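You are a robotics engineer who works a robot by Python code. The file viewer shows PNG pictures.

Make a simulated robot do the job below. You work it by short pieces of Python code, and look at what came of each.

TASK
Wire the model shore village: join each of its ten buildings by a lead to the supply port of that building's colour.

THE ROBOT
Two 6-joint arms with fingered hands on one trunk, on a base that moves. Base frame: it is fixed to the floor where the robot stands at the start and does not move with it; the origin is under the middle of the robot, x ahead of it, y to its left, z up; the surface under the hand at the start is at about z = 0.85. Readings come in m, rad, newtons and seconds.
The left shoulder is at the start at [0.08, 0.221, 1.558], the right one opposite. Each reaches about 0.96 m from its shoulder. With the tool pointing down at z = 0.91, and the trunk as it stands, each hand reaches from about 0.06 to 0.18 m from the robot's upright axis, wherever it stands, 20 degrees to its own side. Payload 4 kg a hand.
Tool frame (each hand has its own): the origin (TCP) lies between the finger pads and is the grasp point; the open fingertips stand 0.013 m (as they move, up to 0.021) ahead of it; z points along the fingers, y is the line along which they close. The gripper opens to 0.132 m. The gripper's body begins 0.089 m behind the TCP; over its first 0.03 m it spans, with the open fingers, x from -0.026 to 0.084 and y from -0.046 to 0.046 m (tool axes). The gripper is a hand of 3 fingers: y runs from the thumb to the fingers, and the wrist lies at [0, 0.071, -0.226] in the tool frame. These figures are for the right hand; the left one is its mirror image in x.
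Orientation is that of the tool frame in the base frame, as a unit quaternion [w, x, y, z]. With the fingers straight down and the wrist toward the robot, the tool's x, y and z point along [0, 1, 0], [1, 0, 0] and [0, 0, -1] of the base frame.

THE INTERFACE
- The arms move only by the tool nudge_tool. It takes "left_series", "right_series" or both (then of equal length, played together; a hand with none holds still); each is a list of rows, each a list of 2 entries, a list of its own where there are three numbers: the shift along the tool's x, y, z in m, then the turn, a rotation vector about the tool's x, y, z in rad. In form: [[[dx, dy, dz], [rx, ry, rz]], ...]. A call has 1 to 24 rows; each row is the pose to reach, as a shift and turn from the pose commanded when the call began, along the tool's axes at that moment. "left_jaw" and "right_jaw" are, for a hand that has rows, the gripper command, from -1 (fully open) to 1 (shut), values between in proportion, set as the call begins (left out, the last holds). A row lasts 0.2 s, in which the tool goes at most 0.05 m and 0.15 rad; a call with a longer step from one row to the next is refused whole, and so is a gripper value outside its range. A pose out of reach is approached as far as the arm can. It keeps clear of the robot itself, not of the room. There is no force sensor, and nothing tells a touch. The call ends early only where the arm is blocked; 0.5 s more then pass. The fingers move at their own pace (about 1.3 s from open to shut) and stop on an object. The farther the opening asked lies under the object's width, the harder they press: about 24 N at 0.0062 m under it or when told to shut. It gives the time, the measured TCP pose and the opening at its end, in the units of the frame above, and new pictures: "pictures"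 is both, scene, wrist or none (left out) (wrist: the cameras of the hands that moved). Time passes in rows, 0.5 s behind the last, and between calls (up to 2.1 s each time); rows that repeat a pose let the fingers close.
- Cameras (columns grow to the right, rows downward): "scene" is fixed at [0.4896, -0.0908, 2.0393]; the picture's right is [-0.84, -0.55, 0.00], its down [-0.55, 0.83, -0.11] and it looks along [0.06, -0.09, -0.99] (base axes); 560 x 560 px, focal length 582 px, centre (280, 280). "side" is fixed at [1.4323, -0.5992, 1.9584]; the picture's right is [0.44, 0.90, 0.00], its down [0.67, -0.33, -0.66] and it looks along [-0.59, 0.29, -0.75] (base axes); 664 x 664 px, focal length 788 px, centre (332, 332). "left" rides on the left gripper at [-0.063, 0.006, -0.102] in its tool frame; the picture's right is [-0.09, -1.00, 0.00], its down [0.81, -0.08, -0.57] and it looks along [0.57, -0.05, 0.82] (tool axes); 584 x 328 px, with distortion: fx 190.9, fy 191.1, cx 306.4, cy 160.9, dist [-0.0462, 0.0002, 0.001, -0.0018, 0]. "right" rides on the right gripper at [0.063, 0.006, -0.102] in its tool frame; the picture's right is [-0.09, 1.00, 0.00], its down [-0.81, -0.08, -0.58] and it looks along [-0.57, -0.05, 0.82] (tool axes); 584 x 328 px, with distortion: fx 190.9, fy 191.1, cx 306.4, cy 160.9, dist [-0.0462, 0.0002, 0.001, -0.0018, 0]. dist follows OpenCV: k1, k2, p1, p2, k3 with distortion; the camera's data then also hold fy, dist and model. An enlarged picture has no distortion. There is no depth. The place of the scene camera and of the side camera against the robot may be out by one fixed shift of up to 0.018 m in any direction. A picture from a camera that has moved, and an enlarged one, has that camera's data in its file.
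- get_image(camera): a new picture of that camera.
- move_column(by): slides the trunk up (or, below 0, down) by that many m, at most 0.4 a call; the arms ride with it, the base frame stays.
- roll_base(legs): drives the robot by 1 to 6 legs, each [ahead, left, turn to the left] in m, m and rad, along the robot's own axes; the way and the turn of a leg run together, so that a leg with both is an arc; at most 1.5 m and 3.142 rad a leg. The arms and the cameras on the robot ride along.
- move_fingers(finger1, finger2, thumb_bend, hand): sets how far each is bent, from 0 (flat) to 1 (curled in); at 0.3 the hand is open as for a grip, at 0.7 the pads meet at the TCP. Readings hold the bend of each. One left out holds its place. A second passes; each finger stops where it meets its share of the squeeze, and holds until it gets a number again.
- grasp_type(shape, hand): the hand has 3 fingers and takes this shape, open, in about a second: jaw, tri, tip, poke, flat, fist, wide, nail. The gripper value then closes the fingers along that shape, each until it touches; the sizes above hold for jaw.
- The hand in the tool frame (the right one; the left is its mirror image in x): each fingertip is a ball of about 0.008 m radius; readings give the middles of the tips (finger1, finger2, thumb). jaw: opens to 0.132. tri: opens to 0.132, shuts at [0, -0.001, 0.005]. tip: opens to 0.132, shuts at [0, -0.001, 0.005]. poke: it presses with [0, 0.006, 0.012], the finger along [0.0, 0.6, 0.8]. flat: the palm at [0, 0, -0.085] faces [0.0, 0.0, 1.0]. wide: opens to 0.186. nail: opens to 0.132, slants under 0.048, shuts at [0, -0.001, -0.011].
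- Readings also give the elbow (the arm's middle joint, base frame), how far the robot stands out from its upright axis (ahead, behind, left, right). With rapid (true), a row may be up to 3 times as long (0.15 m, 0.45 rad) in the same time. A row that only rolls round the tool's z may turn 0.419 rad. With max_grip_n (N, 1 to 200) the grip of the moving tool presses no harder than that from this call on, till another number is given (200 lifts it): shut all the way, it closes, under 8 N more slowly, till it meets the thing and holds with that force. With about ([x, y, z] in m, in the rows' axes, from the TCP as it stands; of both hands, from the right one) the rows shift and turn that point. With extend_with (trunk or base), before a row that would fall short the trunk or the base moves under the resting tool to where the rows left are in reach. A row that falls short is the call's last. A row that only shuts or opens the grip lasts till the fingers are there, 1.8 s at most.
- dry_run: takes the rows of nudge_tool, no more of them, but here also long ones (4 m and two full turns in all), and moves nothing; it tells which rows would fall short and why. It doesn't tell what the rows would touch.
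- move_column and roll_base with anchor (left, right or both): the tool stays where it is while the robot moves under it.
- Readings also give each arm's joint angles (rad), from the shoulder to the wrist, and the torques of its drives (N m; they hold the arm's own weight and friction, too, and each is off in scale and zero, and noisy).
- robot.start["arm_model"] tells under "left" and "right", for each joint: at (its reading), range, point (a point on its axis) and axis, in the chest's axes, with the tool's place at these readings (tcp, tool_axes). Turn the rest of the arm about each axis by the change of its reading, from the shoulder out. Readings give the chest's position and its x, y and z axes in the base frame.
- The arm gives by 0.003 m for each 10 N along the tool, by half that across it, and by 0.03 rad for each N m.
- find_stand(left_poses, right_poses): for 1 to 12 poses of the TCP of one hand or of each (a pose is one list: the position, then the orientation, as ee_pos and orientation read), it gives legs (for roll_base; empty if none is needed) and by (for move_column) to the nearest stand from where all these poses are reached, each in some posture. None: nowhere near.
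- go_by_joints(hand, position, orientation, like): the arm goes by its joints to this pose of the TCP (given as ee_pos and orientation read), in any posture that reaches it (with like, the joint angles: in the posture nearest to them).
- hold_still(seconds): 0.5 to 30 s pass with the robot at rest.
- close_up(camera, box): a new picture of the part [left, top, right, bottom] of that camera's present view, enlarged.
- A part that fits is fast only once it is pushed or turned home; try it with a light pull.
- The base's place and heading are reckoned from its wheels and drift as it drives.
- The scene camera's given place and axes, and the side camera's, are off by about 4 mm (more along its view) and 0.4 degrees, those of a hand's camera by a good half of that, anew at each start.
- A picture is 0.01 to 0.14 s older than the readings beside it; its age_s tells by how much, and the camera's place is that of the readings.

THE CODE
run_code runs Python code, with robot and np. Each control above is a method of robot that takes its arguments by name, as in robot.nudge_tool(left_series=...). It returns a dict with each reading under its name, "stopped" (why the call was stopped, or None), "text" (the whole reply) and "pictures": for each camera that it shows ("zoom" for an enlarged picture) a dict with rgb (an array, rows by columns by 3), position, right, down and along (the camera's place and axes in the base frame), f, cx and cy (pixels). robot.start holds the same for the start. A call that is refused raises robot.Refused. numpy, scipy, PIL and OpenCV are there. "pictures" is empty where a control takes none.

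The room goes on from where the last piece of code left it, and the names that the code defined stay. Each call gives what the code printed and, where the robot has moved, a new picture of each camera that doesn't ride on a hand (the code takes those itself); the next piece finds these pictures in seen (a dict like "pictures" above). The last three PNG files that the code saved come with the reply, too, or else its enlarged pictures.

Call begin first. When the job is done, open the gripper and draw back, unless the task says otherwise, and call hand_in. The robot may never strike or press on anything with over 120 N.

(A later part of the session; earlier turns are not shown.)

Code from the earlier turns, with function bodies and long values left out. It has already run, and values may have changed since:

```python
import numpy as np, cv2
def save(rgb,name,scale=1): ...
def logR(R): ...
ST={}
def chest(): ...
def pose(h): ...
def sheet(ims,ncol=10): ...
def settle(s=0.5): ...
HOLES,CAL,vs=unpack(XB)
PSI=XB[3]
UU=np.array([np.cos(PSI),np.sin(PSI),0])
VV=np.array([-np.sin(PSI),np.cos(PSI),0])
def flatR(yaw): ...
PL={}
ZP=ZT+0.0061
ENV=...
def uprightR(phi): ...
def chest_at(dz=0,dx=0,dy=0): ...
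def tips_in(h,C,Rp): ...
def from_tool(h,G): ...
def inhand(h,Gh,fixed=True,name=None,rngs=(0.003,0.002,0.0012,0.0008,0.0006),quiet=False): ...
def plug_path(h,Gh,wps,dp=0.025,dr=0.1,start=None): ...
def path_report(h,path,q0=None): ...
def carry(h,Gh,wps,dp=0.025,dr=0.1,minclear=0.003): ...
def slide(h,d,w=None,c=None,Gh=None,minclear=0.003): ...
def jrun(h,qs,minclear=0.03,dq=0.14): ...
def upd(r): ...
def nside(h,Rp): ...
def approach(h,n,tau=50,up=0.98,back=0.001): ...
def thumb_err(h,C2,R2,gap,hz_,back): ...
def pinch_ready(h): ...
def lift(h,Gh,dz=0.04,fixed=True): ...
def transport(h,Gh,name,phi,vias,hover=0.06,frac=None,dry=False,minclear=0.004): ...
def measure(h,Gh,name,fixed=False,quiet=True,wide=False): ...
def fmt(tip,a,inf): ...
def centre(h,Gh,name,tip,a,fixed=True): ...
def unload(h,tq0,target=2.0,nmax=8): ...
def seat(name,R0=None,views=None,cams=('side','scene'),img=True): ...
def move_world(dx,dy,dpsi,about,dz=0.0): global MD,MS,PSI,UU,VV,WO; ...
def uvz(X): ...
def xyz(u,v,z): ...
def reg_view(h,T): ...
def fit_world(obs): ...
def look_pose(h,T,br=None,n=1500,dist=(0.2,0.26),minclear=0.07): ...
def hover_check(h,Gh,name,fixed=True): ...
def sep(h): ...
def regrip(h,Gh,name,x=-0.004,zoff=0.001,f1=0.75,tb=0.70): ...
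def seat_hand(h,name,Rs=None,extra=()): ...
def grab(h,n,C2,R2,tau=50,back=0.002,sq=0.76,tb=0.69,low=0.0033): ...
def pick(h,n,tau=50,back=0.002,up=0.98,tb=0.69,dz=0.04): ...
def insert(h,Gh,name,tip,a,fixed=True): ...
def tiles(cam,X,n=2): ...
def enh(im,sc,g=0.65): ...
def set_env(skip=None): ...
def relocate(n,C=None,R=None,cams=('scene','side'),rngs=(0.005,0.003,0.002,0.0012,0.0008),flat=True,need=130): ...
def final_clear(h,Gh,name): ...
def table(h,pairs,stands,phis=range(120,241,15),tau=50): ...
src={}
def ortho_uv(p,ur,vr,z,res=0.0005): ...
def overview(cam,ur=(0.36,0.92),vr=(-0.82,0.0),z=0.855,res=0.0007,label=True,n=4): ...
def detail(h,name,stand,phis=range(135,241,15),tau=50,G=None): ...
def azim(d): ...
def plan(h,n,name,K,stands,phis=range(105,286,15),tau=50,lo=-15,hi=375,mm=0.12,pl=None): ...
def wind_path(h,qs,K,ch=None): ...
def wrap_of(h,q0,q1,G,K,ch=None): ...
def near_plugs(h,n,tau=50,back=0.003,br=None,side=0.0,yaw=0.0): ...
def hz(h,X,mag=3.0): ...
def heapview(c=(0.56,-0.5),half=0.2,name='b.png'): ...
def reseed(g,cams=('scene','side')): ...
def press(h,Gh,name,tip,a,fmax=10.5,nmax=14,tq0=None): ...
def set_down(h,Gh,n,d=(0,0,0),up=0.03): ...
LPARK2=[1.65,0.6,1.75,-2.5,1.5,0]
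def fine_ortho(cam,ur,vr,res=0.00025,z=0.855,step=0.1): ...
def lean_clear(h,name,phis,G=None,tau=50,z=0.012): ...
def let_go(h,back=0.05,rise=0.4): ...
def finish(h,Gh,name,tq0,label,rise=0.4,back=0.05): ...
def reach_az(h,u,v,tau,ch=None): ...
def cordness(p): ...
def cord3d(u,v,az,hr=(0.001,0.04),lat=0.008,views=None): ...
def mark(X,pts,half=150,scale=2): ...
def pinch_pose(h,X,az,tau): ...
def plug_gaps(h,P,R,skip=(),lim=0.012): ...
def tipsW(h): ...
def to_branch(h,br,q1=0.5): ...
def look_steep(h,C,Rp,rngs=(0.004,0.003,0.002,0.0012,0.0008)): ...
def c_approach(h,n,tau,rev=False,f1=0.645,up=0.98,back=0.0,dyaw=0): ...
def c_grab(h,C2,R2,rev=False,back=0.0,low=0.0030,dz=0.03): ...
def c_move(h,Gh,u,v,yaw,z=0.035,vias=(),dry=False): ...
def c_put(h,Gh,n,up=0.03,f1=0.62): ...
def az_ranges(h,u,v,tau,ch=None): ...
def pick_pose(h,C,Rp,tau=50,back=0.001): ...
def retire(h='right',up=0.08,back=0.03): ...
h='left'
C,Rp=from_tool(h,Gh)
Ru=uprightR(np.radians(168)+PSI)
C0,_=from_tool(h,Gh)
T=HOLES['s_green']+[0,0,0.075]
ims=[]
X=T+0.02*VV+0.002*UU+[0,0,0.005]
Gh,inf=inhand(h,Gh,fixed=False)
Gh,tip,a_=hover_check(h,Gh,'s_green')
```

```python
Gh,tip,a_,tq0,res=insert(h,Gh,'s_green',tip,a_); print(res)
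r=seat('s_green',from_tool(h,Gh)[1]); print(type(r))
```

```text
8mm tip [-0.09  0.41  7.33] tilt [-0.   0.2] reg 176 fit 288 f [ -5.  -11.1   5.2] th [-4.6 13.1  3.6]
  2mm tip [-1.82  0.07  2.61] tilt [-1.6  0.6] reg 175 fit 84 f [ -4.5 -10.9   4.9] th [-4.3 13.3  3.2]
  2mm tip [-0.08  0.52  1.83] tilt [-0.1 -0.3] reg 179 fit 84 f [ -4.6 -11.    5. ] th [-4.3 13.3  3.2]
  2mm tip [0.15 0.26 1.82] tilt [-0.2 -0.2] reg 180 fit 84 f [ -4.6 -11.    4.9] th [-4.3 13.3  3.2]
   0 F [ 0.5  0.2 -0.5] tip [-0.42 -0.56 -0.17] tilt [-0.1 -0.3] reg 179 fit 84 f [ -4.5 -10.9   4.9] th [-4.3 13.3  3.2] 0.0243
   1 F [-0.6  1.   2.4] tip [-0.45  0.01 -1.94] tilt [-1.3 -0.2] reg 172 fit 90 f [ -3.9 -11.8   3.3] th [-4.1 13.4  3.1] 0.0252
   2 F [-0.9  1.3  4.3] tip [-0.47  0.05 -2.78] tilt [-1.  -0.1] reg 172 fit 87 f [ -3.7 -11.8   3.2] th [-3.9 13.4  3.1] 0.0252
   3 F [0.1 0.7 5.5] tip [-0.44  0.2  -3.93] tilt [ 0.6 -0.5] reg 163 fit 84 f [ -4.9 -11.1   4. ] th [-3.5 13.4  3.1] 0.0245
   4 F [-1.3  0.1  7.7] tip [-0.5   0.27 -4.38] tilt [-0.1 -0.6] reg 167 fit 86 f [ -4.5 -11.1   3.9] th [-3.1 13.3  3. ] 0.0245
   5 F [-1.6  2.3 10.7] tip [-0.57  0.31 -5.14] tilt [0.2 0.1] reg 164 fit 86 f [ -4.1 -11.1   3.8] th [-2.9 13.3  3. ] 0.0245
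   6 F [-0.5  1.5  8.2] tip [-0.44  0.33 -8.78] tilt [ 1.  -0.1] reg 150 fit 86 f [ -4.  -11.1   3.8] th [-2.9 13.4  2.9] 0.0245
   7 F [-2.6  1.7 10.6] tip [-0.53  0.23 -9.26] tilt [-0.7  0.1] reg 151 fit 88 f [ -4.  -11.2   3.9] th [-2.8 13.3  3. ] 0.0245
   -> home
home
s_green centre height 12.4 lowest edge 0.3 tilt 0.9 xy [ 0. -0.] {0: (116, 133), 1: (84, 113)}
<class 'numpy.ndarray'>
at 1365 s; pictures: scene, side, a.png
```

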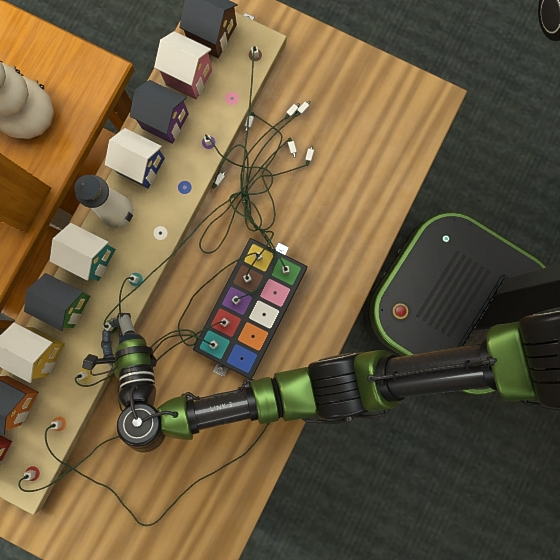

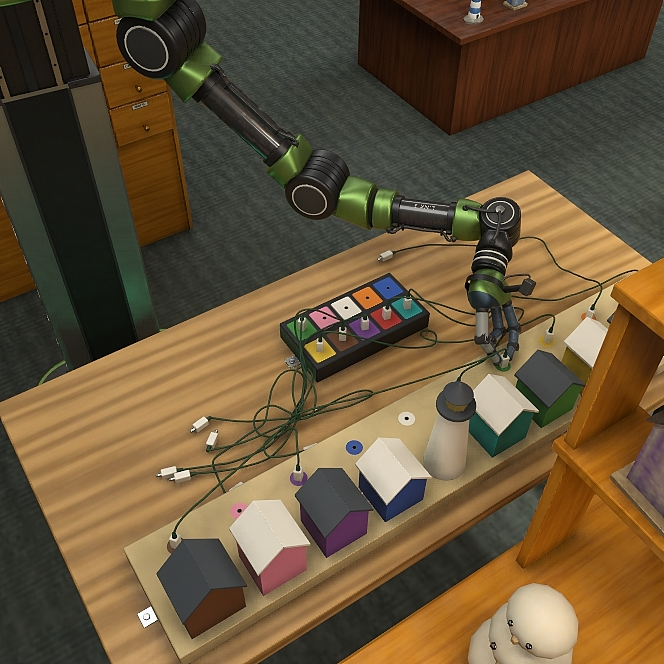

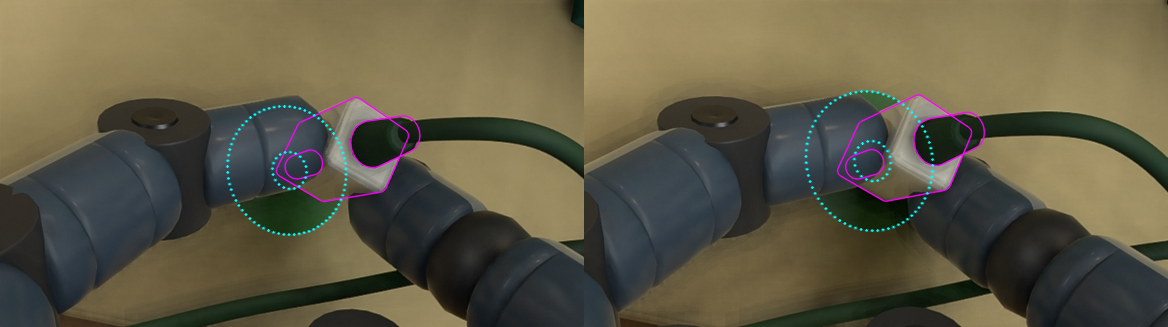

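```python
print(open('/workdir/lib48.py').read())
r=finish(h,Gh,'s_green',tq0,'F1',rise=0.5)
heapview((0.78,-0.05),0.15); 
try: save(r,'a.png')
except Exception as e: print(e)
```

```text
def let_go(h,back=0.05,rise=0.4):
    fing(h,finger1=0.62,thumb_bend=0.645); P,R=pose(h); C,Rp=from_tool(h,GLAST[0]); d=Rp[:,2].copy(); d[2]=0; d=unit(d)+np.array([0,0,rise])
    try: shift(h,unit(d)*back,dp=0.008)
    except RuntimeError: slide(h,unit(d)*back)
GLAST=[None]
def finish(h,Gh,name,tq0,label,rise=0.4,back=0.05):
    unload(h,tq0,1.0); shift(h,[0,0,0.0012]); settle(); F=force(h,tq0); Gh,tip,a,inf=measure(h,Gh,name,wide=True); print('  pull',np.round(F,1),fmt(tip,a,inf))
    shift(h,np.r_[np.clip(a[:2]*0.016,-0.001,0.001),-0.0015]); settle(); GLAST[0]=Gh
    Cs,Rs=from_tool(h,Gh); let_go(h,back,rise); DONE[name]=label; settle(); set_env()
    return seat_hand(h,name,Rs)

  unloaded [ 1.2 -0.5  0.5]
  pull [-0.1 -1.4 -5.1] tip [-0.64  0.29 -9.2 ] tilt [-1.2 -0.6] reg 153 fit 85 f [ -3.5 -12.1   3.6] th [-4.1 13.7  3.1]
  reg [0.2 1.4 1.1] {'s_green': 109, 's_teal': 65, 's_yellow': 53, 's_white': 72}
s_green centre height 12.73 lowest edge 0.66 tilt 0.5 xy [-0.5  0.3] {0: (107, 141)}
at 1377 s; pictures: scene, side, b.png, a.png
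```

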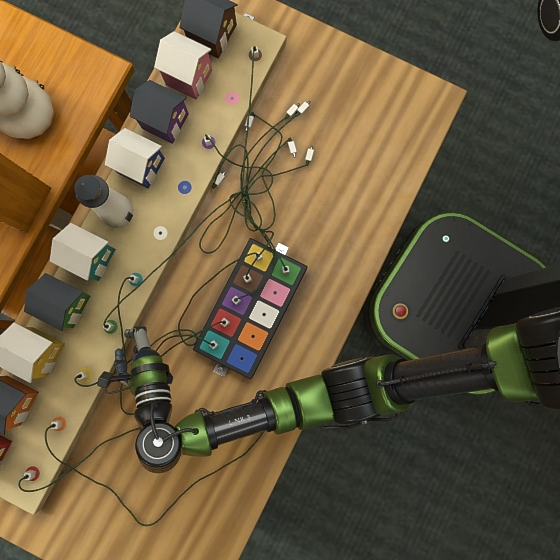

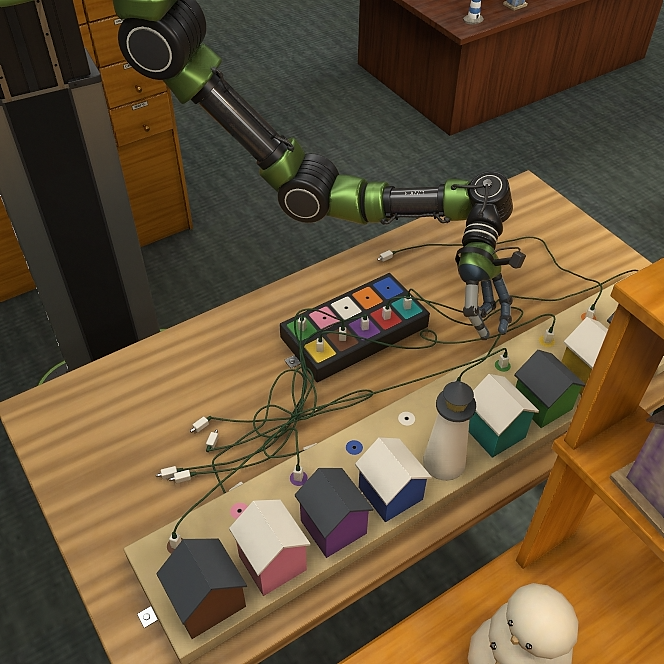

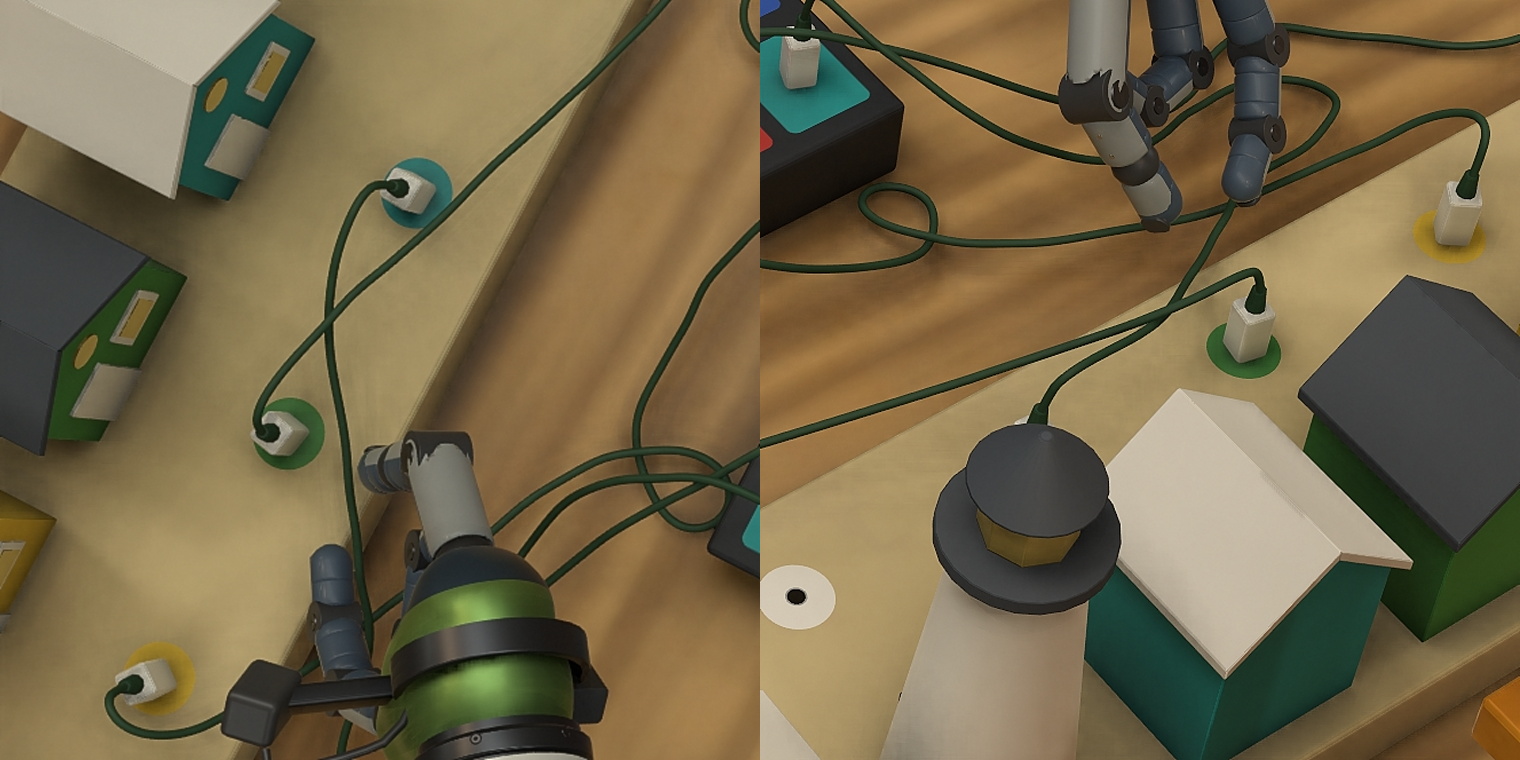

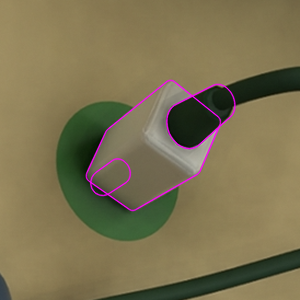

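```python
slide(h,np.array([0,0,0.09])-0.03*UU); settle()
jrun('left',[LPARK2]); settle()
save(np.hstack([overview('scene',ur=(0.42,0.86),vr=(-0.70,-0.10),res=0.0007),overview('side',ur=(0.42,0.86),vr=(-0.70,-0.10),res=0.0007)]),'a.png')
heapview((0.67,-0.42),0.19)
```

```text
Traceback (most recent call last):
  File "code187", line 3, in <module>
    save(np.hstack([overview('scene',ur=(0.42,0.86),vr=(-0.70,-0.10),res=0.0007),overview('side',ur=(0.42,0.86),vr=(-0.70,-0.10),res=0.0007)]),'a.png')
         ~~~~~~~~~^^^^^^^^^^^^^^^^^^^^^^^^^^^^^^^^^^^^^^^^^^^^^^^^^^^^^^^^^^^^^^^^^^^^^^^^^^^^^^^^^^^^^^^^^^^^^^^^^^^^^^^^^^^^^^^^^^^^^^^^^^^^
ValueError: setting an array element with a sequence. The requested array has an inhomogeneous shape after 1 dimensions. The detected shape was (2,) + inhomogeneous part.
at 1384 s; pictures: scene, side, 3251_zoom.png, 3252_zoom.png, 3253_zoom.png
```

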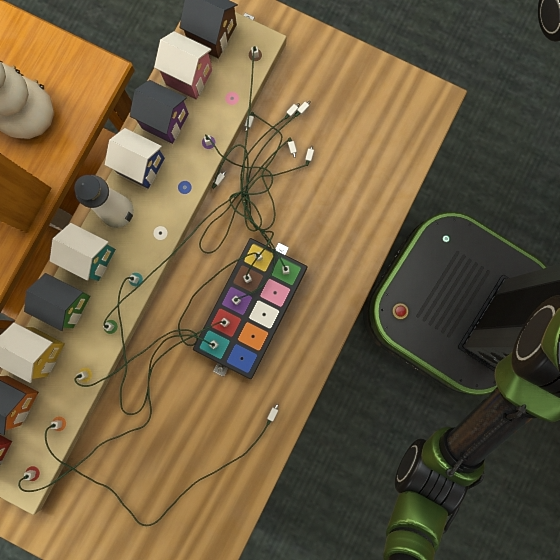

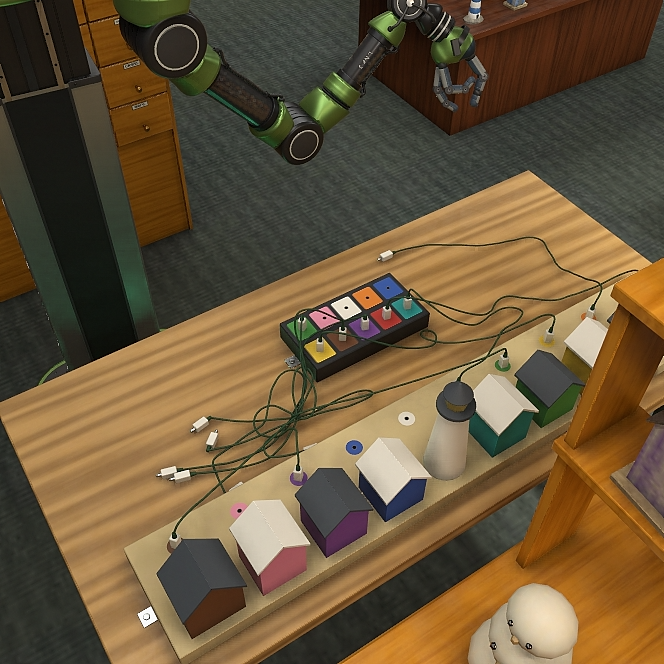

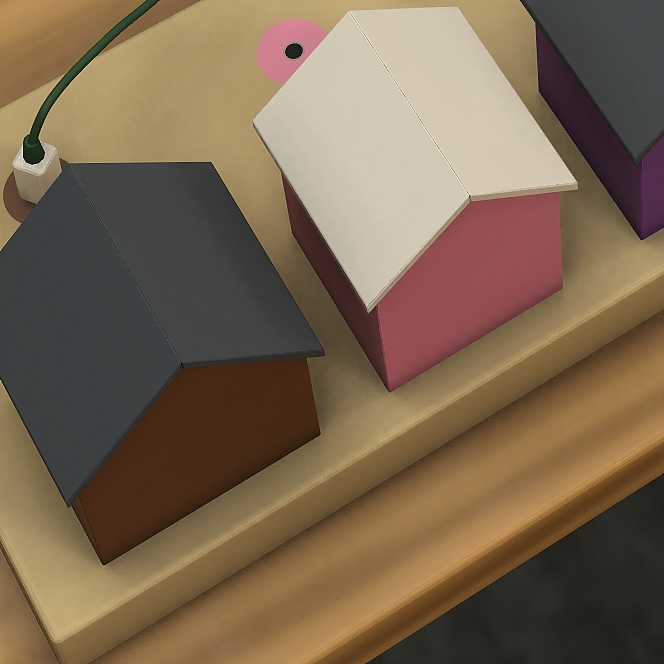

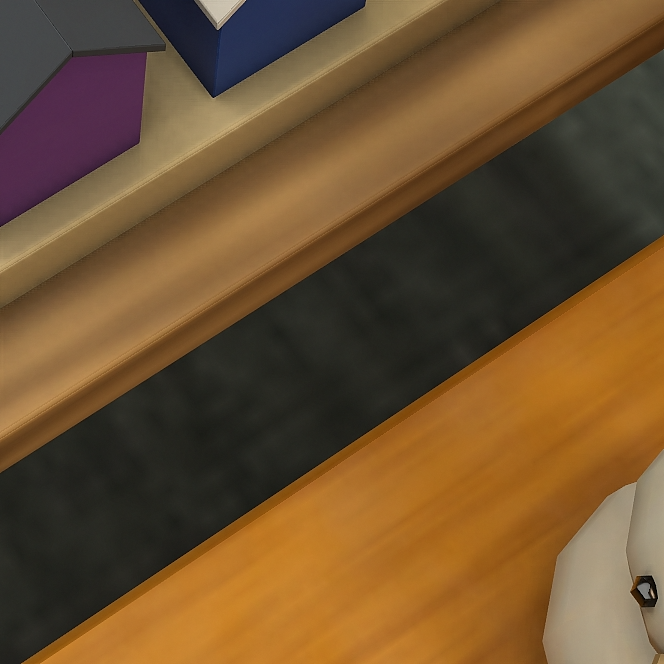

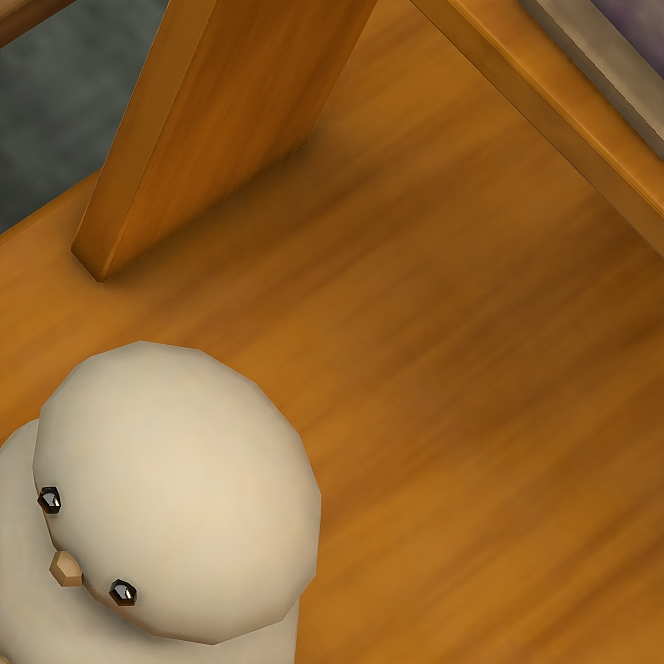

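```python
o=fine_ortho('scene',(0.50,0.82),(-0.64,-0.18),res=0.00033); print(type(o), [getattr(x,'shape',None) for x in o] if isinstance(o,tuple) else o.shape)
save(o[0] if isinstance(o,tuple) else o,'a.png')
o=fine_ortho('side',(0.50,0.82),(-0.64,-0.18),res=0.00033); save(o[0] if isinstance(o,tuple) else o,'b.png')
```

```text
<class 'numpy.ndarray'> (970, 1394, 3)
at 1384 s; pictures: a.png, b.png
```

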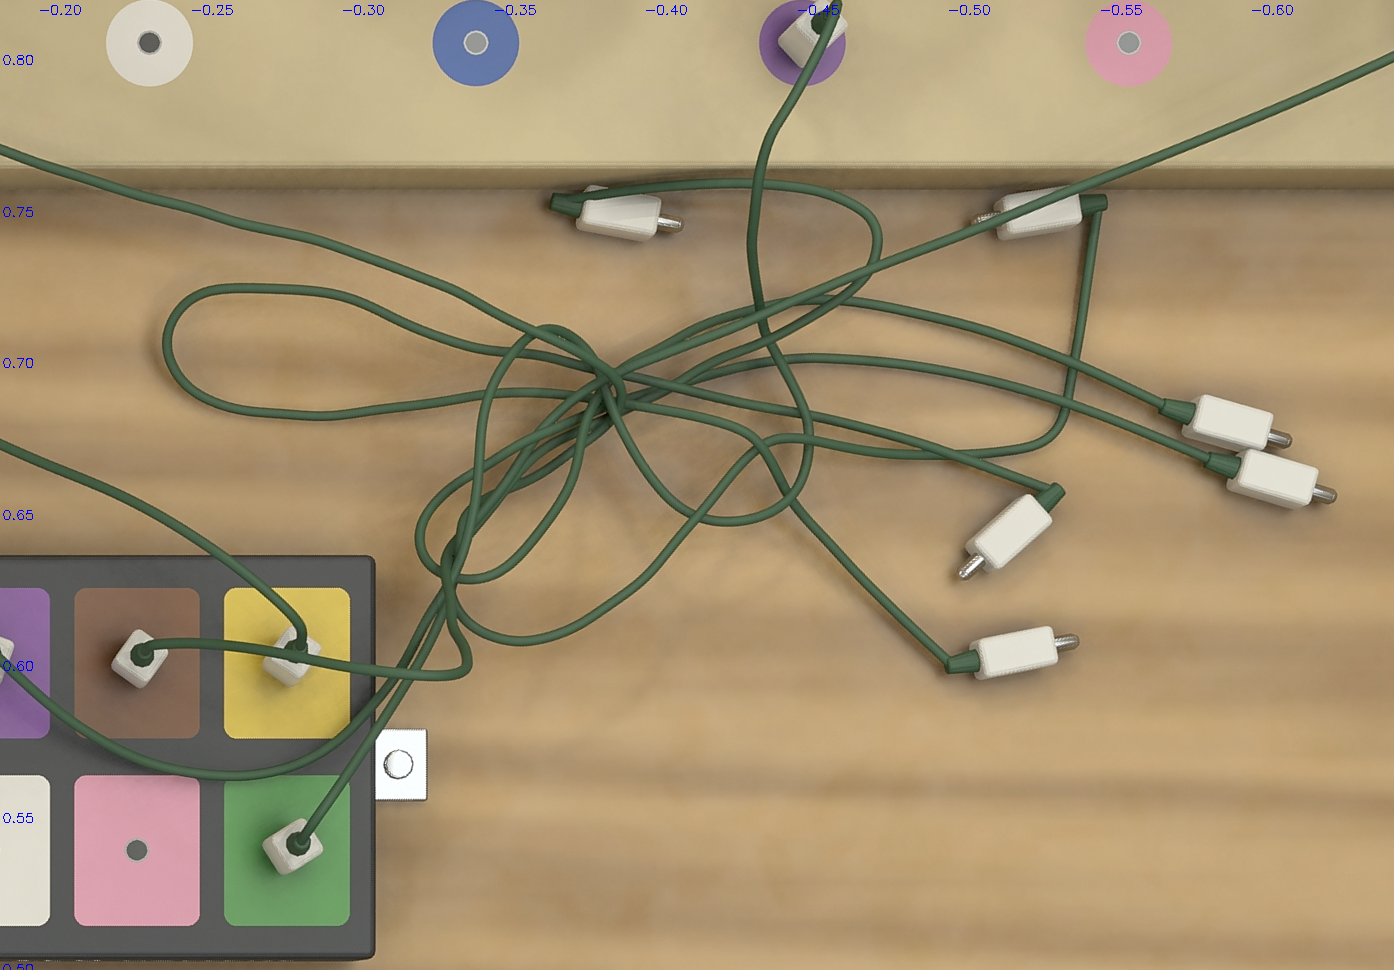

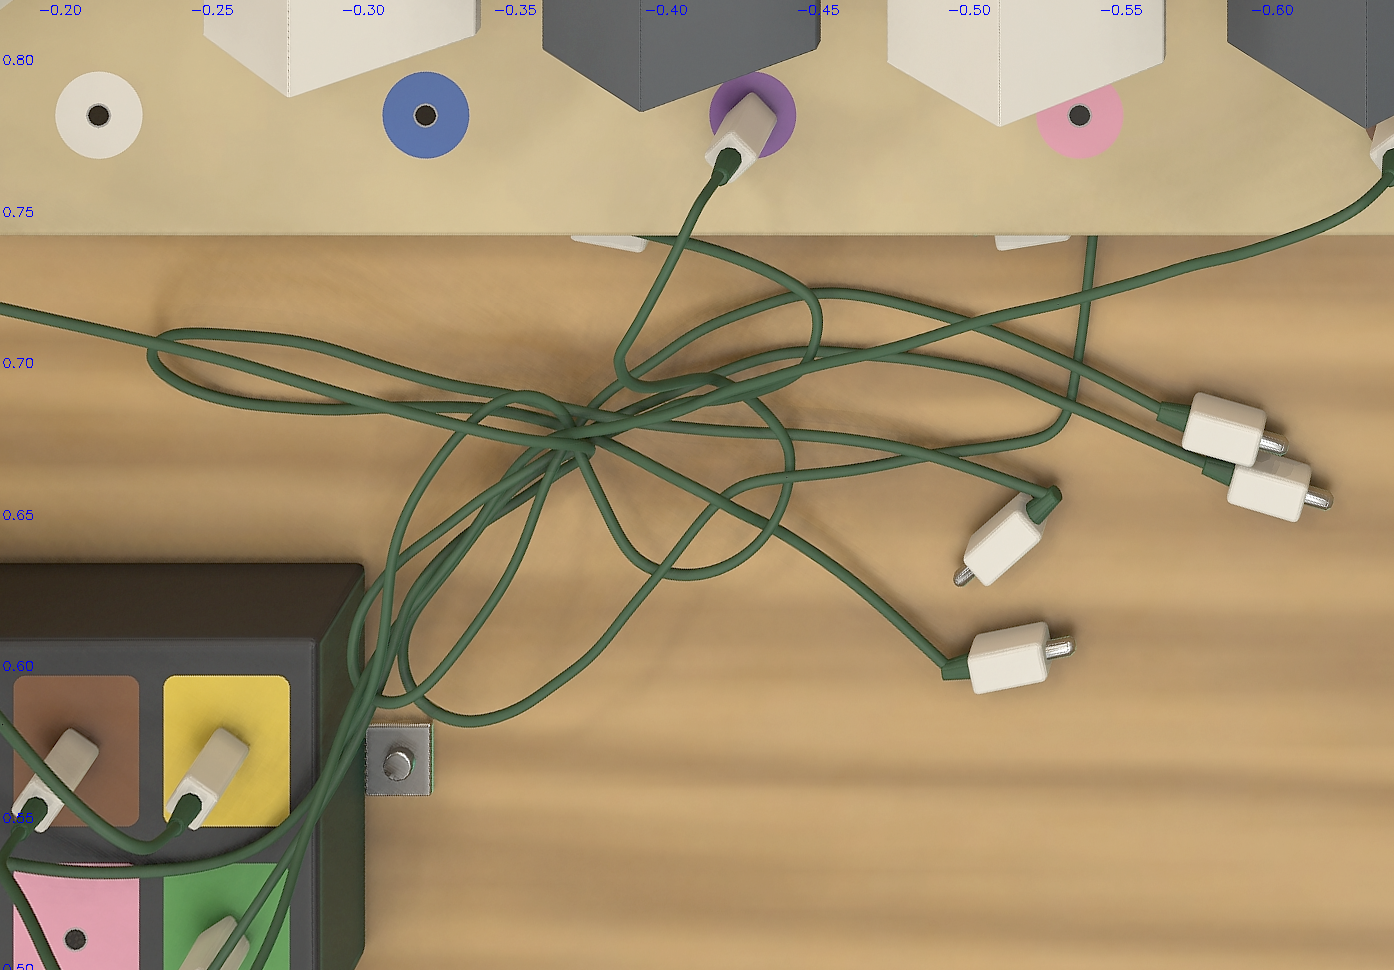

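```python
reseed({'B1':(0.680,-0.585,-103),'B2':(0.662,-0.599,-103),'C1':(0.644,-0.511,131),'C2':(0.605,-0.514,-80)})
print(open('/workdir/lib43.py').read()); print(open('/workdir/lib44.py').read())
K=xyz(0.69,-0.39,0.89)
for hh,n,name in [('left','C2','p_white'),('left','C2','p_pink'),('left','B2','p_pink'),('left','B1','s_pink'),('right','C1','s_white'),('right','C1','p_white'),('left','C2','s_white')]:
    print('==',hh,n,name); plan(hh,n,name,K,[None],phis=range(120,271,15),lo=-190,hi=190,tau=47)
```

```text
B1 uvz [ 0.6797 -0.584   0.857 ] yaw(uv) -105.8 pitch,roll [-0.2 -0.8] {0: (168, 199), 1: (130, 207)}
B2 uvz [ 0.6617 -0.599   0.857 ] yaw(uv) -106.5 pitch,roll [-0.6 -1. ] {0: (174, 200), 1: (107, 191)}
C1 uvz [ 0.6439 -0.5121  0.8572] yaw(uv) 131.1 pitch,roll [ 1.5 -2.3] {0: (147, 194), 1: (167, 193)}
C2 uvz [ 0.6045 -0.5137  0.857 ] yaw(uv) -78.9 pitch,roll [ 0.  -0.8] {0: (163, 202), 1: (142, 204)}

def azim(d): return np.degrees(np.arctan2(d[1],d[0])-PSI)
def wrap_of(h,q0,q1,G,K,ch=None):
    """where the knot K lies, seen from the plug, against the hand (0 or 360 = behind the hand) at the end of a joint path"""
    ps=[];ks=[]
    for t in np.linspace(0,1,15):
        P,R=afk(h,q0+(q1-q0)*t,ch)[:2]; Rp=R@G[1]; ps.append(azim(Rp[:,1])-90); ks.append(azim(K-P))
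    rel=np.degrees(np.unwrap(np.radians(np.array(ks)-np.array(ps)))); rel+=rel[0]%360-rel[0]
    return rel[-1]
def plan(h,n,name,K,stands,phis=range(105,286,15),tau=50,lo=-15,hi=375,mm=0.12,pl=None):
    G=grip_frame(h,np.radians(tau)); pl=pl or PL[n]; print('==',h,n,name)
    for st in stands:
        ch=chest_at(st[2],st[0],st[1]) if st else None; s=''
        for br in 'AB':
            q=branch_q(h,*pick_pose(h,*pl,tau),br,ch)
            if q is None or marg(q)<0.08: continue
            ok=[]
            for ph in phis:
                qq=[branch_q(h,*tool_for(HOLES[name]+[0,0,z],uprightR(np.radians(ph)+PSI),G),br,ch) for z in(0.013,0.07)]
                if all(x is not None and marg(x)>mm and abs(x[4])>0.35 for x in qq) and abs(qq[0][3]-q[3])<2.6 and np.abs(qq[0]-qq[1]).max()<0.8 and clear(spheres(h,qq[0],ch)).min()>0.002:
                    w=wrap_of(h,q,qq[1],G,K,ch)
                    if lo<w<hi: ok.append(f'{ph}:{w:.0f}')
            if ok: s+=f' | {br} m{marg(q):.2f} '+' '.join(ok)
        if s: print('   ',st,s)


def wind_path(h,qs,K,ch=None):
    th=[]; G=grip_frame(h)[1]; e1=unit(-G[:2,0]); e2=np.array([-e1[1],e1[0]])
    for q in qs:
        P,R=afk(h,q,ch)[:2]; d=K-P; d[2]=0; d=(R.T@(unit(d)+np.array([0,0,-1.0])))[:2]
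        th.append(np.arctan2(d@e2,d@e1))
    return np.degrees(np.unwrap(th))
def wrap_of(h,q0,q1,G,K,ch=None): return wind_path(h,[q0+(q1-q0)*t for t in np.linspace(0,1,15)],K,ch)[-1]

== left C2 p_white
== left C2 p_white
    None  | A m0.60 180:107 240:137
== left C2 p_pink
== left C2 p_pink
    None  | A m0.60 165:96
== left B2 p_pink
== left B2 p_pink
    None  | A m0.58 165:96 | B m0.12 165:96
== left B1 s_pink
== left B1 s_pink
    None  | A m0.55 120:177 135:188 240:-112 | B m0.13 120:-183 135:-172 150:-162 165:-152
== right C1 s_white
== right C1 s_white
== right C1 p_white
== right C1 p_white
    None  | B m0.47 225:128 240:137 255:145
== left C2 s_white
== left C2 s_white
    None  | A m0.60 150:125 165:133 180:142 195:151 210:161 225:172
at 1384 s; pictures: 3304_zoom.png, 3305_zoom.png, 3306_zoom.png
```

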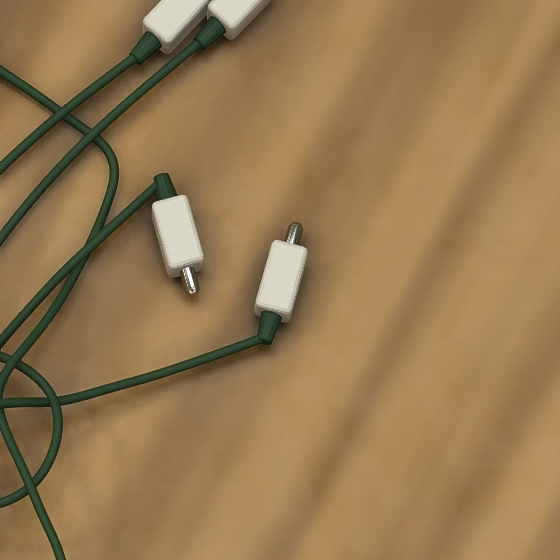

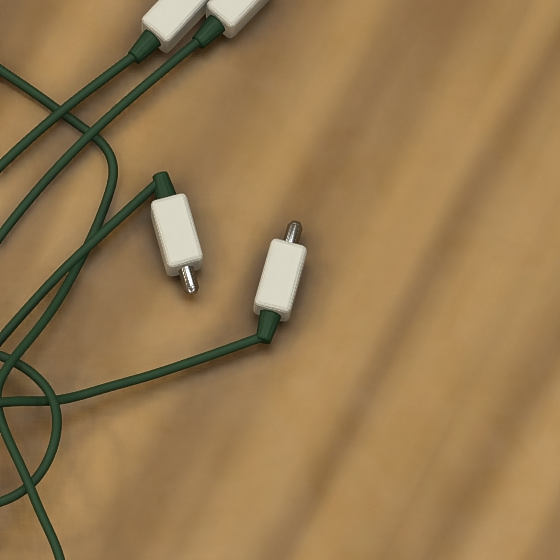

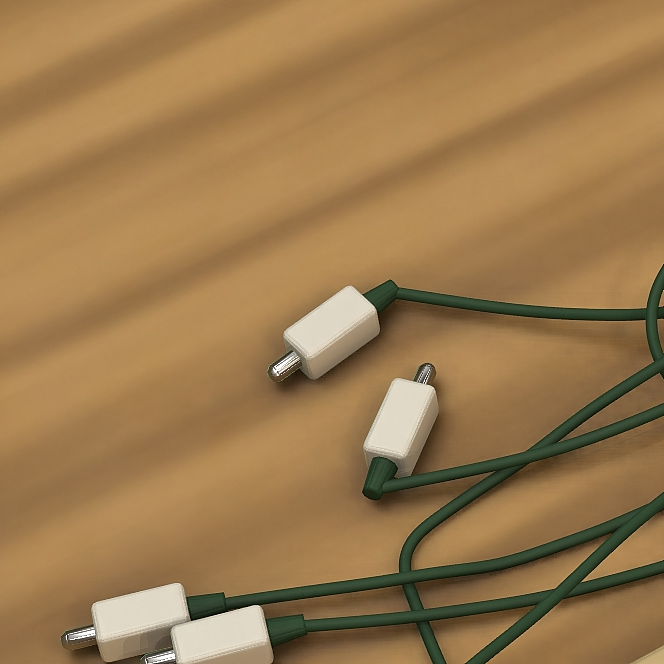

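```python
print(src['detail'][1] if 'detail' in src else '')
for name in ['p_pink','p_white']:
    print(name); detail('left',name,None,range(150,256,15),tau=47)
print('lean'); 
for name in ['p_pink','p_white']:
    for hh in ('left','right'):
        print(hh,name); lean_clear(hh,name,range(120,256,15),tau=47)
```

```text
p_pink
  150 | A [ 0.78 -0.02  2.09  1.36 -2.    1.25] m0.01 | B [ 0.78 -0.02  2.09 -1.78  2.   -1.89] m0.01 {'p_green': (0.0116, 1)}
  165 | A [ 0.75 -0.15  2.23  1.24 -1.75  1.32] m0.26 | B [ 0.75 -0.15  2.23 -1.9   1.75 -1.82] m0.26 {'p_green': (0.0046, 1)}
  180 | A [ 0.66 -0.27  2.33  1.07 -1.46  1.44] m0.23 | B [ 0.66 -0.27  2.33 -2.07  1.46 -1.71] m0.23 {'p_green': (0.001, 1)}
  195 | A [ 0.49 -0.37  2.4   0.82 -1.13  1.65] m0.16 | B [ 0.49 -0.37  2.4  -2.33  1.13 -1.49] m0.16 {'p_green': (0.0006, 1)}
  210 | A [ 0.26 -0.4   2.42  0.37 -0.88  2.07] m0.14 | B [ 0.26 -0.4   2.42 -2.78  0.88 -1.07] m0.09 {'p_green': (0.0023, 1)}
  225 | A [ 0.05 -0.35  2.39 -0.22 -0.86  2.63] m0.17 | B [ 0.05 -0.35  2.39  2.92  0.86 -0.51] m-0.06 {'p_green': (-0.001, 10)}
  240 | A [-0.11 -0.25  2.31 -0.65 -1.04  3.03] m-0.03 | B [-0.11 -0.25  2.31  2.49  1.04 -0.11] m0.25 {'p_yellow': (0.0193, 2), 'p_green': (-0.0059, 10)}
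  255 | A [-0.18 -0.12  2.2  -0.9  -1.26 -3.03] m-0.03 | B [-0.18 -0.12  2.2   2.24  1.26  0.11] m0.37 {'p_yellow': (0.0166, 2), 'p_brown': (0.016, 1), 'p_green': (-0.0061, 10)}
p_white
  150 | A [ 0.88  0.06  2.    1.39 -2.08  1.22] m-0.07 | B [ 0.88  0.06  2.   -1.75  2.08 -1.92] m-0.07 {}
  165 | A [ 0.87 -0.07  2.15  1.29 -1.85  1.29] m0.16 | B [ 0.87 -0.07  2.15 -1.85  1.85 -1.85] m0.16 {}
  180 | A [ 0.8  -0.2   2.27  1.15 -1.58  1.39] m0.30 | B [ 0.8  -0.2   2.27 -2.    1.58 -1.75] m0.30 {}
  195 | A [ 0.67 -0.3   2.35  0.93 -1.27  1.55] m0.21 | B [ 0.67 -0.3   2.35 -2.21  1.27 -1.59] m0.21 {}
  210 | A [ 0.47 -0.36  2.4   0.58 -0.97  1.87] m0.17 | B [ 0.47 -0.36  2.4  -2.56  0.97 -1.27] m0.17 {}
  225 | A [ 0.25 -0.34  2.39  0.04 -0.84  2.39] m0.18 | B [ 0.25 -0.34  2.39 -3.11  0.84 -0.75] m-0.24 {}
  240 | A [ 0.08 -0.27  2.33 -0.47 -0.95  2.87] m0.13 | B [ 0.08 -0.27  2.33  2.67  0.95 -0.27] m0.19 {'p_brown': (0.0193, 2)}
  255 | A [-0.03 -0.15  2.23 -0.8  -1.15 -3.12] m-0.12 | B [-0.03 -0.15  2.23  2.35  1.15  0.02] m0.34 {'p_brown': (0.0166, 2), 'p_purple': (0.016, 1)}
lean
left p_pink
left p_pink 120:20(pur7) 135:19(gre1) 150:12(gre1) 165:5(gre1) 180:1(gre1) 195:1(gre1) 210:2(gre1) 225:-1(gre10) 240:-6(gre10) 255:-6(gre10)
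right p_pink
right p_pink 120:19(pur2) 135:22(gre5) 150:18(gre6) 165:9(gre6) 180:0(gre6) 195:-5(gre6) 210:-8(gre7) 225:-10(gre7) 240:-14(gre11) 255:-18(gre11)
left p_white
left p_white 120:20(red7) 135:30(red6) 150:38(pur5) 165:42(pur5) 180:37(gre2) 195:34(gre2) 210:34(gre2) 225:27(bro2) 240:19(bro2) 255:16(pur1)
right p_white
right p_white 120:19(red2) 135:27(red2) 150:34(red1) 165:40(pur0) 180:40(gre7) 195:27(gre7) 210:17(gre7) 225:16(gre7) 240:14(gre12) 255:6(bro7)
at 1384 s; pictures: none, as the robot has not moved
```

```python
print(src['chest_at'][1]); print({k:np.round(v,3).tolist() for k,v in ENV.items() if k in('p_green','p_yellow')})
stands=[None]+[(dx,dy,dz) for dy in(-0.1,0,0.1,0.2,0.3) for dx in(0,-0.08) for dz in(0,0.1)]
plan('left','B2','p_pink',K,stands,phis=(130,140,150,160),lo=-190,hi=190,tau=47)
plan('right','B2','p_pink',K,stands,phis=(130,140,150,160),lo=-190,hi=190,tau=47,pl=(xyz(0.47,-0.38,ZP),flatR(np.radians(170)+PSI)))
```

```text
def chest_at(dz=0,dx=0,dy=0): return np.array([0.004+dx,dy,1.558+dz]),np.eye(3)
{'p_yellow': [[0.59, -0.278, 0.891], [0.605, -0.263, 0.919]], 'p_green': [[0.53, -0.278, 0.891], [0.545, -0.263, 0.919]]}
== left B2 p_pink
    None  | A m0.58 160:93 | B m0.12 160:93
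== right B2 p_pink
at 1384 s; pictures: none, as the robot has not moved
```

```python
print(chest()[0])
stands=[(dx,y,dz) for y in(-0.6,-0.5,-0.4,-0.3,-0.2) for dx in(0.095,0.02) for dz in(-0.27,-0.17)]
plan('left','B2','p_pink',K,stands,phis=(130,140,150,160),lo=-190,hi=190,tau=47)
plan('right','B2','p_pink',K,stands,phis=(130,140,150,160),lo=-190,hi=190,tau=47,pl=(xyz(0.47,-0.38,ZP),flatR(np.radians(170)+PSI)))
plan('right','B2','p_pink',K,stands,phis=(130,140,150,160),lo=-190,hi=190,tau=47,pl=(xyz(0.47,-0.40,ZP),flatR(np.radians(125)+PSI)))
```

```text
[ 0.0941 -0.5013  1.2902]
== left B2 p_pink
    (0.02, -0.6, -0.17)  | A m0.17 160:93 | B m0.32 160:93
    (0.095, -0.5, -0.17)  | A m0.46 160:93 | B m0.17 160:93
    (0.02, -0.5, -0.27)  | A m0.50 160:93 | B m0.15 160:93
    (0.02, -0.5, -0.17)  | A m0.32 150:86 160:93 | B m0.24 150:86 160:93
    (0.095, -0.4, -0.27)  | A m0.74 150:86
    (0.095, -0.4, -0.17)  | A m0.64 150:86 160:93
    (0.02, -0.4, -0.27)  | A m0.51 150:86 160:93
    (0.095, -0.3, -0.27)  | A m0.69 140:70
    (0.095, -0.3, -0.17)  | A m0.36 130:-45 140:70 150:86 160:93
    (0.02, -0.3, -0.27)  | A m0.16 130:-45 140:70 150:86 160:93
    (0.095, -0.2, -0.27)  | A m0.28 130:-45 140:70
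== right B2 p_pink
== right B2 p_pink
    (0.095, -0.5, -0.27)  | A m0.41 140:74 150:87
    (0.095, -0.5, -0.17)  | A m0.26 150:87 160:94
    (0.02, -0.5, -0.27)  | A m0.32 140:74 150:87
    (0.02, -0.5, -0.17)  | A m0.15 160:94
    (0.095, -0.4, -0.27)  | A m0.26 130:-28
    (0.02, -0.4, -0.27)  | A m0.19 130:-28
at 1384 s; pictures: none, as the robot has not moved
```

```python
for st in [None,(0.095,-0.40,-0.27),(0.095,-0.40,-0.20)]:
    ch=chest_at(st[2],st[0],st[1]) if st else None
    print('stand',st)
    for hh in('left','right'):
        for tau in(0,25,47):
            print(hh,tau,end=' '); r=az_ranges(hh,0.66,-0.60,tau,ch)
            if r is not None: print(r)
for back in(-0.006,-0.008,-0.01):
    P,R=pick_pose('left',*PL['B2'],20,back); print(back,plug_gaps('left',P,R,skip=('B2',)))
```

```text
stand None
left 0 A[[-90, -50], [120, 200], [230, 295]] B[[-90, -50], [120, 180], [245, 295]]
left 25 A[[-90, -30], [145, 195], [230, 295]] B[[-70, -30], [145, 215], [290, 295]]
left 47 A[[-90, -5], [230, 295]] B[[-55, -5], [205, 250]]
right 0 A[[40, 115], [145, 215]] B[[40, 95], [165, 215]]
right 25 A[[15, 115], [150, 215]] B[[15, 60], [125, 215]]
right 47 A[[-10, 110], [145, 150]] B[[-10, 40], [90, 150]]
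stand (0.095, -0.4, -0.27)
left 0 A[[-90, -50], [95, 190], [220, 295]] B[[-90, -50], [95, 170], [240, 295]]
left 25 A[[-90, -30], [175, 190], [220, 295]] B[[-80, -30], [175, 205], [280, 295]]
left 47 A[[-90, -10], [225, 295]] B[[-60, -10], [210, 245]]
right 0 A[[35, 105], [135, 200]] B[[35, 85], [155, 200]]
right 25 A[[10, 105], [140, 185]] B[[10, 50], [115, 185]]
right 47 A[[-15, 105], [140, 155]] B[[-15, 30], [80, 155]]
stand (0.095, -0.4, -0.2)
left 0 A[[-90, -70], [110, 190], [220, 290]] B[[-90, -70], [110, 175], [235, 290]]
left 25 A[[-90, 5], [195, 195], [225, 295]] B[[-80, -5], [195, 210], [280, 295]]
left 47 A[[-90, 15], [230, 295]] B[[-65, -15], [15, 15], [225, 245], [295, 295]]
right 0 A[[20, 105], [135, 215]] B[[20, 90], [150, 215]]
right 25 A[[-5, 100], [135, 215]] B[[-5, 50], [115, 215]]
right 47 A[[-25, 95], [130, 140]] B[[-25, 35], [75, 140]]
-0.006 {'B1': (-0.0038, 0)}
-0.008 {'B1': (-0.003, 0)}
-0.01 {'B1': (-0.0016, 0)}
at 1384 s; pictures: none, as the robot has not moved
```

```python
stands=[(0.095,y,dz) for y in(-0.44,-0.40,-0.36,-0.32) for dz in(-0.27,-0.2)]
plan('left','B2','p_pink',K,stands,phis=(135,140,145,150,155),lo=-190,hi=190,tau=47,pl=(xyz(0.60,-0.655,ZP),flatR(np.radians(250)+PSI)))
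plan('left','C2','p_white',K,stands,phis=(135,140,145,150,155),lo=-190,hi=190,tau=47)
plan('right','C1','s_white',K,stands,phis=range(120,256,15),lo=-190,hi=190,tau=47,pl=(xyz(0.6,-0.55,ZP),flatR(np.radians(100)+PSI)))
plan('left','C1','s_white',K,stands,phis=range(120,256,15),lo=-190,hi=190,tau=47,pl=(xyz(0.6,-0.6,ZP),flatR(np.radians(250)+PSI)))
plan('left','B1','s_pink',K,stands,phis=range(120,256,15),lo=-190,hi=190,tau=47)
```

```text
== left B2 p_pink
    (0.095, -0.44, -0.27)  | A m0.77 155:90
    (0.095, -0.44, -0.2)  | A m0.71 150:86 155:90
    (0.095, -0.4, -0.27)  | A m0.83 150:86 155:90
    (0.095, -0.4, -0.2)  | A m0.77 145:81 150:86 155:90
    (0.095, -0.36, -0.27)  | A m0.88 145:81 150:86
    (0.095, -0.36, -0.2)  | A m0.72 140:70 145:81 150:86 155:90
    (0.095, -0.32, -0.27)  | A m0.78 135:36 140:70 145:81
    (0.095, -0.32, -0.2)  | A m0.59 135:36 140:70 145:81 150:86 155:90
== left C2 p_white
    (0.095, -0.4, -0.27)  | A m0.67 155:95
    (0.095, -0.4, -0.2)  | A m0.82 155:95
    (0.095, -0.36, -0.27)  | A m0.72 150:92 155:95
    (0.095, -0.36, -0.2)  | A m0.87 150:92 155:95
    (0.095, -0.32, -0.27)  | A m0.73 145:88 150:92
    (0.095, -0.32, -0.2)  | A m0.92 140:83 145:88 150:92 155:95
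== right C1 s_white
    (0.095, -0.4, -0.27)  | A m0.30 225:-189 | B m0.32 225:-189
    (0.095, -0.36, -0.27)  | A m0.23 225:-189 | B m0.37 225:-189
    (0.095, -0.36, -0.2)  | A m0.11 225:-189 | B m0.39 225:-189
    (0.095, -0.32, -0.27)  | A m0.17 225:-189 240:-178 | B m0.41 225:-189 240:-178
    (0.095, -0.32, -0.2)  | B m0.43 225:-189
== left C1 s_white
    (0.095, -0.44, -0.27)  | A m0.69 135:118 150:125 165:133 180:142 195:151 210:161 225:172
    (0.095, -0.44, -0.2)  | A m0.62 135:118 150:125 165:133 180:142 195:151 210:161
    (0.095, -0.4, -0.27)  | A m0.75 135:118 150:125 165:133 180:142 195:151 210:161 225:172
    (0.095, -0.4, -0.2)  | A m0.69 135:118 150:125 165:133 180:142 195:151 210:161
    (0.095, -0.36, -0.27)  | A m0.81 135:118 150:125 165:133 180:142 195:151 210:161
    (0.095, -0.36, -0.2)  | A m0.76 135:118 150:125 165:133 180:142 195:151 210:161
    (0.095, -0.32, -0.27)  | A m0.86 135:118 150:125 165:133 180:142 195:151 210:161
    (0.095, -0.32, -0.2)  | A m0.78 120:111 135:118 150:125 165:133 180:142 195:151 210:161 240:-177
== left B1 s_pink
    (0.095, -0.44, -0.27)  | A m0.65 120:177 135:188
    (0.095, -0.44, -0.2)  | A m0.58 120:177 135:188 225:-119 | B m0.10 120:-183 135:-172 150:-162 165:-152
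    (0.095, -0.4, -0.27)  | A m0.71 120:177 135:188 225:-119
    (0.095, -0.4, -0.2)  | A m0.64 120:177 135:188
    (0.095, -0.36, -0.27)  | A m0.77 120:177 135:188
    (0.095, -0.36, -0.2)  | A m0.61 135:188 210:-126
    (0.095, -0.32, -0.27)  | A m0.71 120:177 135:188
    (0.095, -0.32, -0.2)  | A m0.51 135:188
at 1384 s; pictures: none, as the robot has not moved
```

```python
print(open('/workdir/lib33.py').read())
print(np.round(uvz(pose('left')[0]),3),np.round(uvz(pose('right')[0]),3))
print({k:v for k,v in ST.items() if 'base' in k or 'heading' in k})
r=robot.move_column(by=0.06); upd(r)
r=robot.roll_base(legs=[[-0.004,0.158,0]]); upd(r); print(r['stopped'],chest()[0])
print({k:v for k,v in ST.items() if 'base' in k or 'heading' in k})
```

```text
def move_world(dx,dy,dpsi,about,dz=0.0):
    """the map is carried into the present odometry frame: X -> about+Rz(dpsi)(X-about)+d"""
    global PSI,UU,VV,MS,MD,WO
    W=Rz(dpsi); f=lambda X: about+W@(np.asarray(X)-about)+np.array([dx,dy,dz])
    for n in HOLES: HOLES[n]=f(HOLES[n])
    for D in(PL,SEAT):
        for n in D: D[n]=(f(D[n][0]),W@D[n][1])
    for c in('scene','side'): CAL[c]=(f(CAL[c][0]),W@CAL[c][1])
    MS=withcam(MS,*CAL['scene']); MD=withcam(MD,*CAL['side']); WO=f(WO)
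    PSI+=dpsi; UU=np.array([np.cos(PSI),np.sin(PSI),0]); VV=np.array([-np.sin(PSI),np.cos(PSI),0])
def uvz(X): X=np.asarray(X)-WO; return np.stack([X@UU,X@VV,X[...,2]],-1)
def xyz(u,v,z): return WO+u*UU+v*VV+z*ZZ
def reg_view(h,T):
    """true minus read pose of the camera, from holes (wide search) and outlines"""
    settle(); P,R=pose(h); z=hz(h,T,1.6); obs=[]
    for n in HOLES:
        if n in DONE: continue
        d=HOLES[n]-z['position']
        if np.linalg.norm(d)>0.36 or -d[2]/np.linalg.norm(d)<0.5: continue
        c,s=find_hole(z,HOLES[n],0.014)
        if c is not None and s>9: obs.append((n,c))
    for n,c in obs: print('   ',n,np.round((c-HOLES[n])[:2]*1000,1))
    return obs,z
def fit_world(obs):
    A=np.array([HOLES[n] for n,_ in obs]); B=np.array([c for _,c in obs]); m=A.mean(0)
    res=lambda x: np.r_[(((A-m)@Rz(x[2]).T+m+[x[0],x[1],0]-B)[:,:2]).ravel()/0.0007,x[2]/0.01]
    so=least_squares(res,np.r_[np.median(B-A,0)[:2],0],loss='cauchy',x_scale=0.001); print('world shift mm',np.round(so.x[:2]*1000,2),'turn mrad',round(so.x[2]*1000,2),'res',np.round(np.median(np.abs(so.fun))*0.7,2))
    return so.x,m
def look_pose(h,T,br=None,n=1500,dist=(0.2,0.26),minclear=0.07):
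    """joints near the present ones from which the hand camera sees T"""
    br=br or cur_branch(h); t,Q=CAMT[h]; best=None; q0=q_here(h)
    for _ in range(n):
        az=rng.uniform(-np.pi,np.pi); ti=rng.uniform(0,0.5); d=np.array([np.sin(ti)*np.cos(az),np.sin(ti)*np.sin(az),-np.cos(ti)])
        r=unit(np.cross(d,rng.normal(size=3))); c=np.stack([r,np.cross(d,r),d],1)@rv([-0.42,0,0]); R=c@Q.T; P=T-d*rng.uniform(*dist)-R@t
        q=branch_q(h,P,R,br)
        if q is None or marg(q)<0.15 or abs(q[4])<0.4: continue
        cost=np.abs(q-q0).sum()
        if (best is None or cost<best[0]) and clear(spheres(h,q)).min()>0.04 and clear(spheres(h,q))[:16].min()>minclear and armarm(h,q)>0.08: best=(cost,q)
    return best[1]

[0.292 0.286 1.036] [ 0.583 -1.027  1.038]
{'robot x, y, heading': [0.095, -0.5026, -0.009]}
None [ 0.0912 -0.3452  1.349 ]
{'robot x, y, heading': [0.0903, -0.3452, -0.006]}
at 1388 s; pictures: scene, side
```

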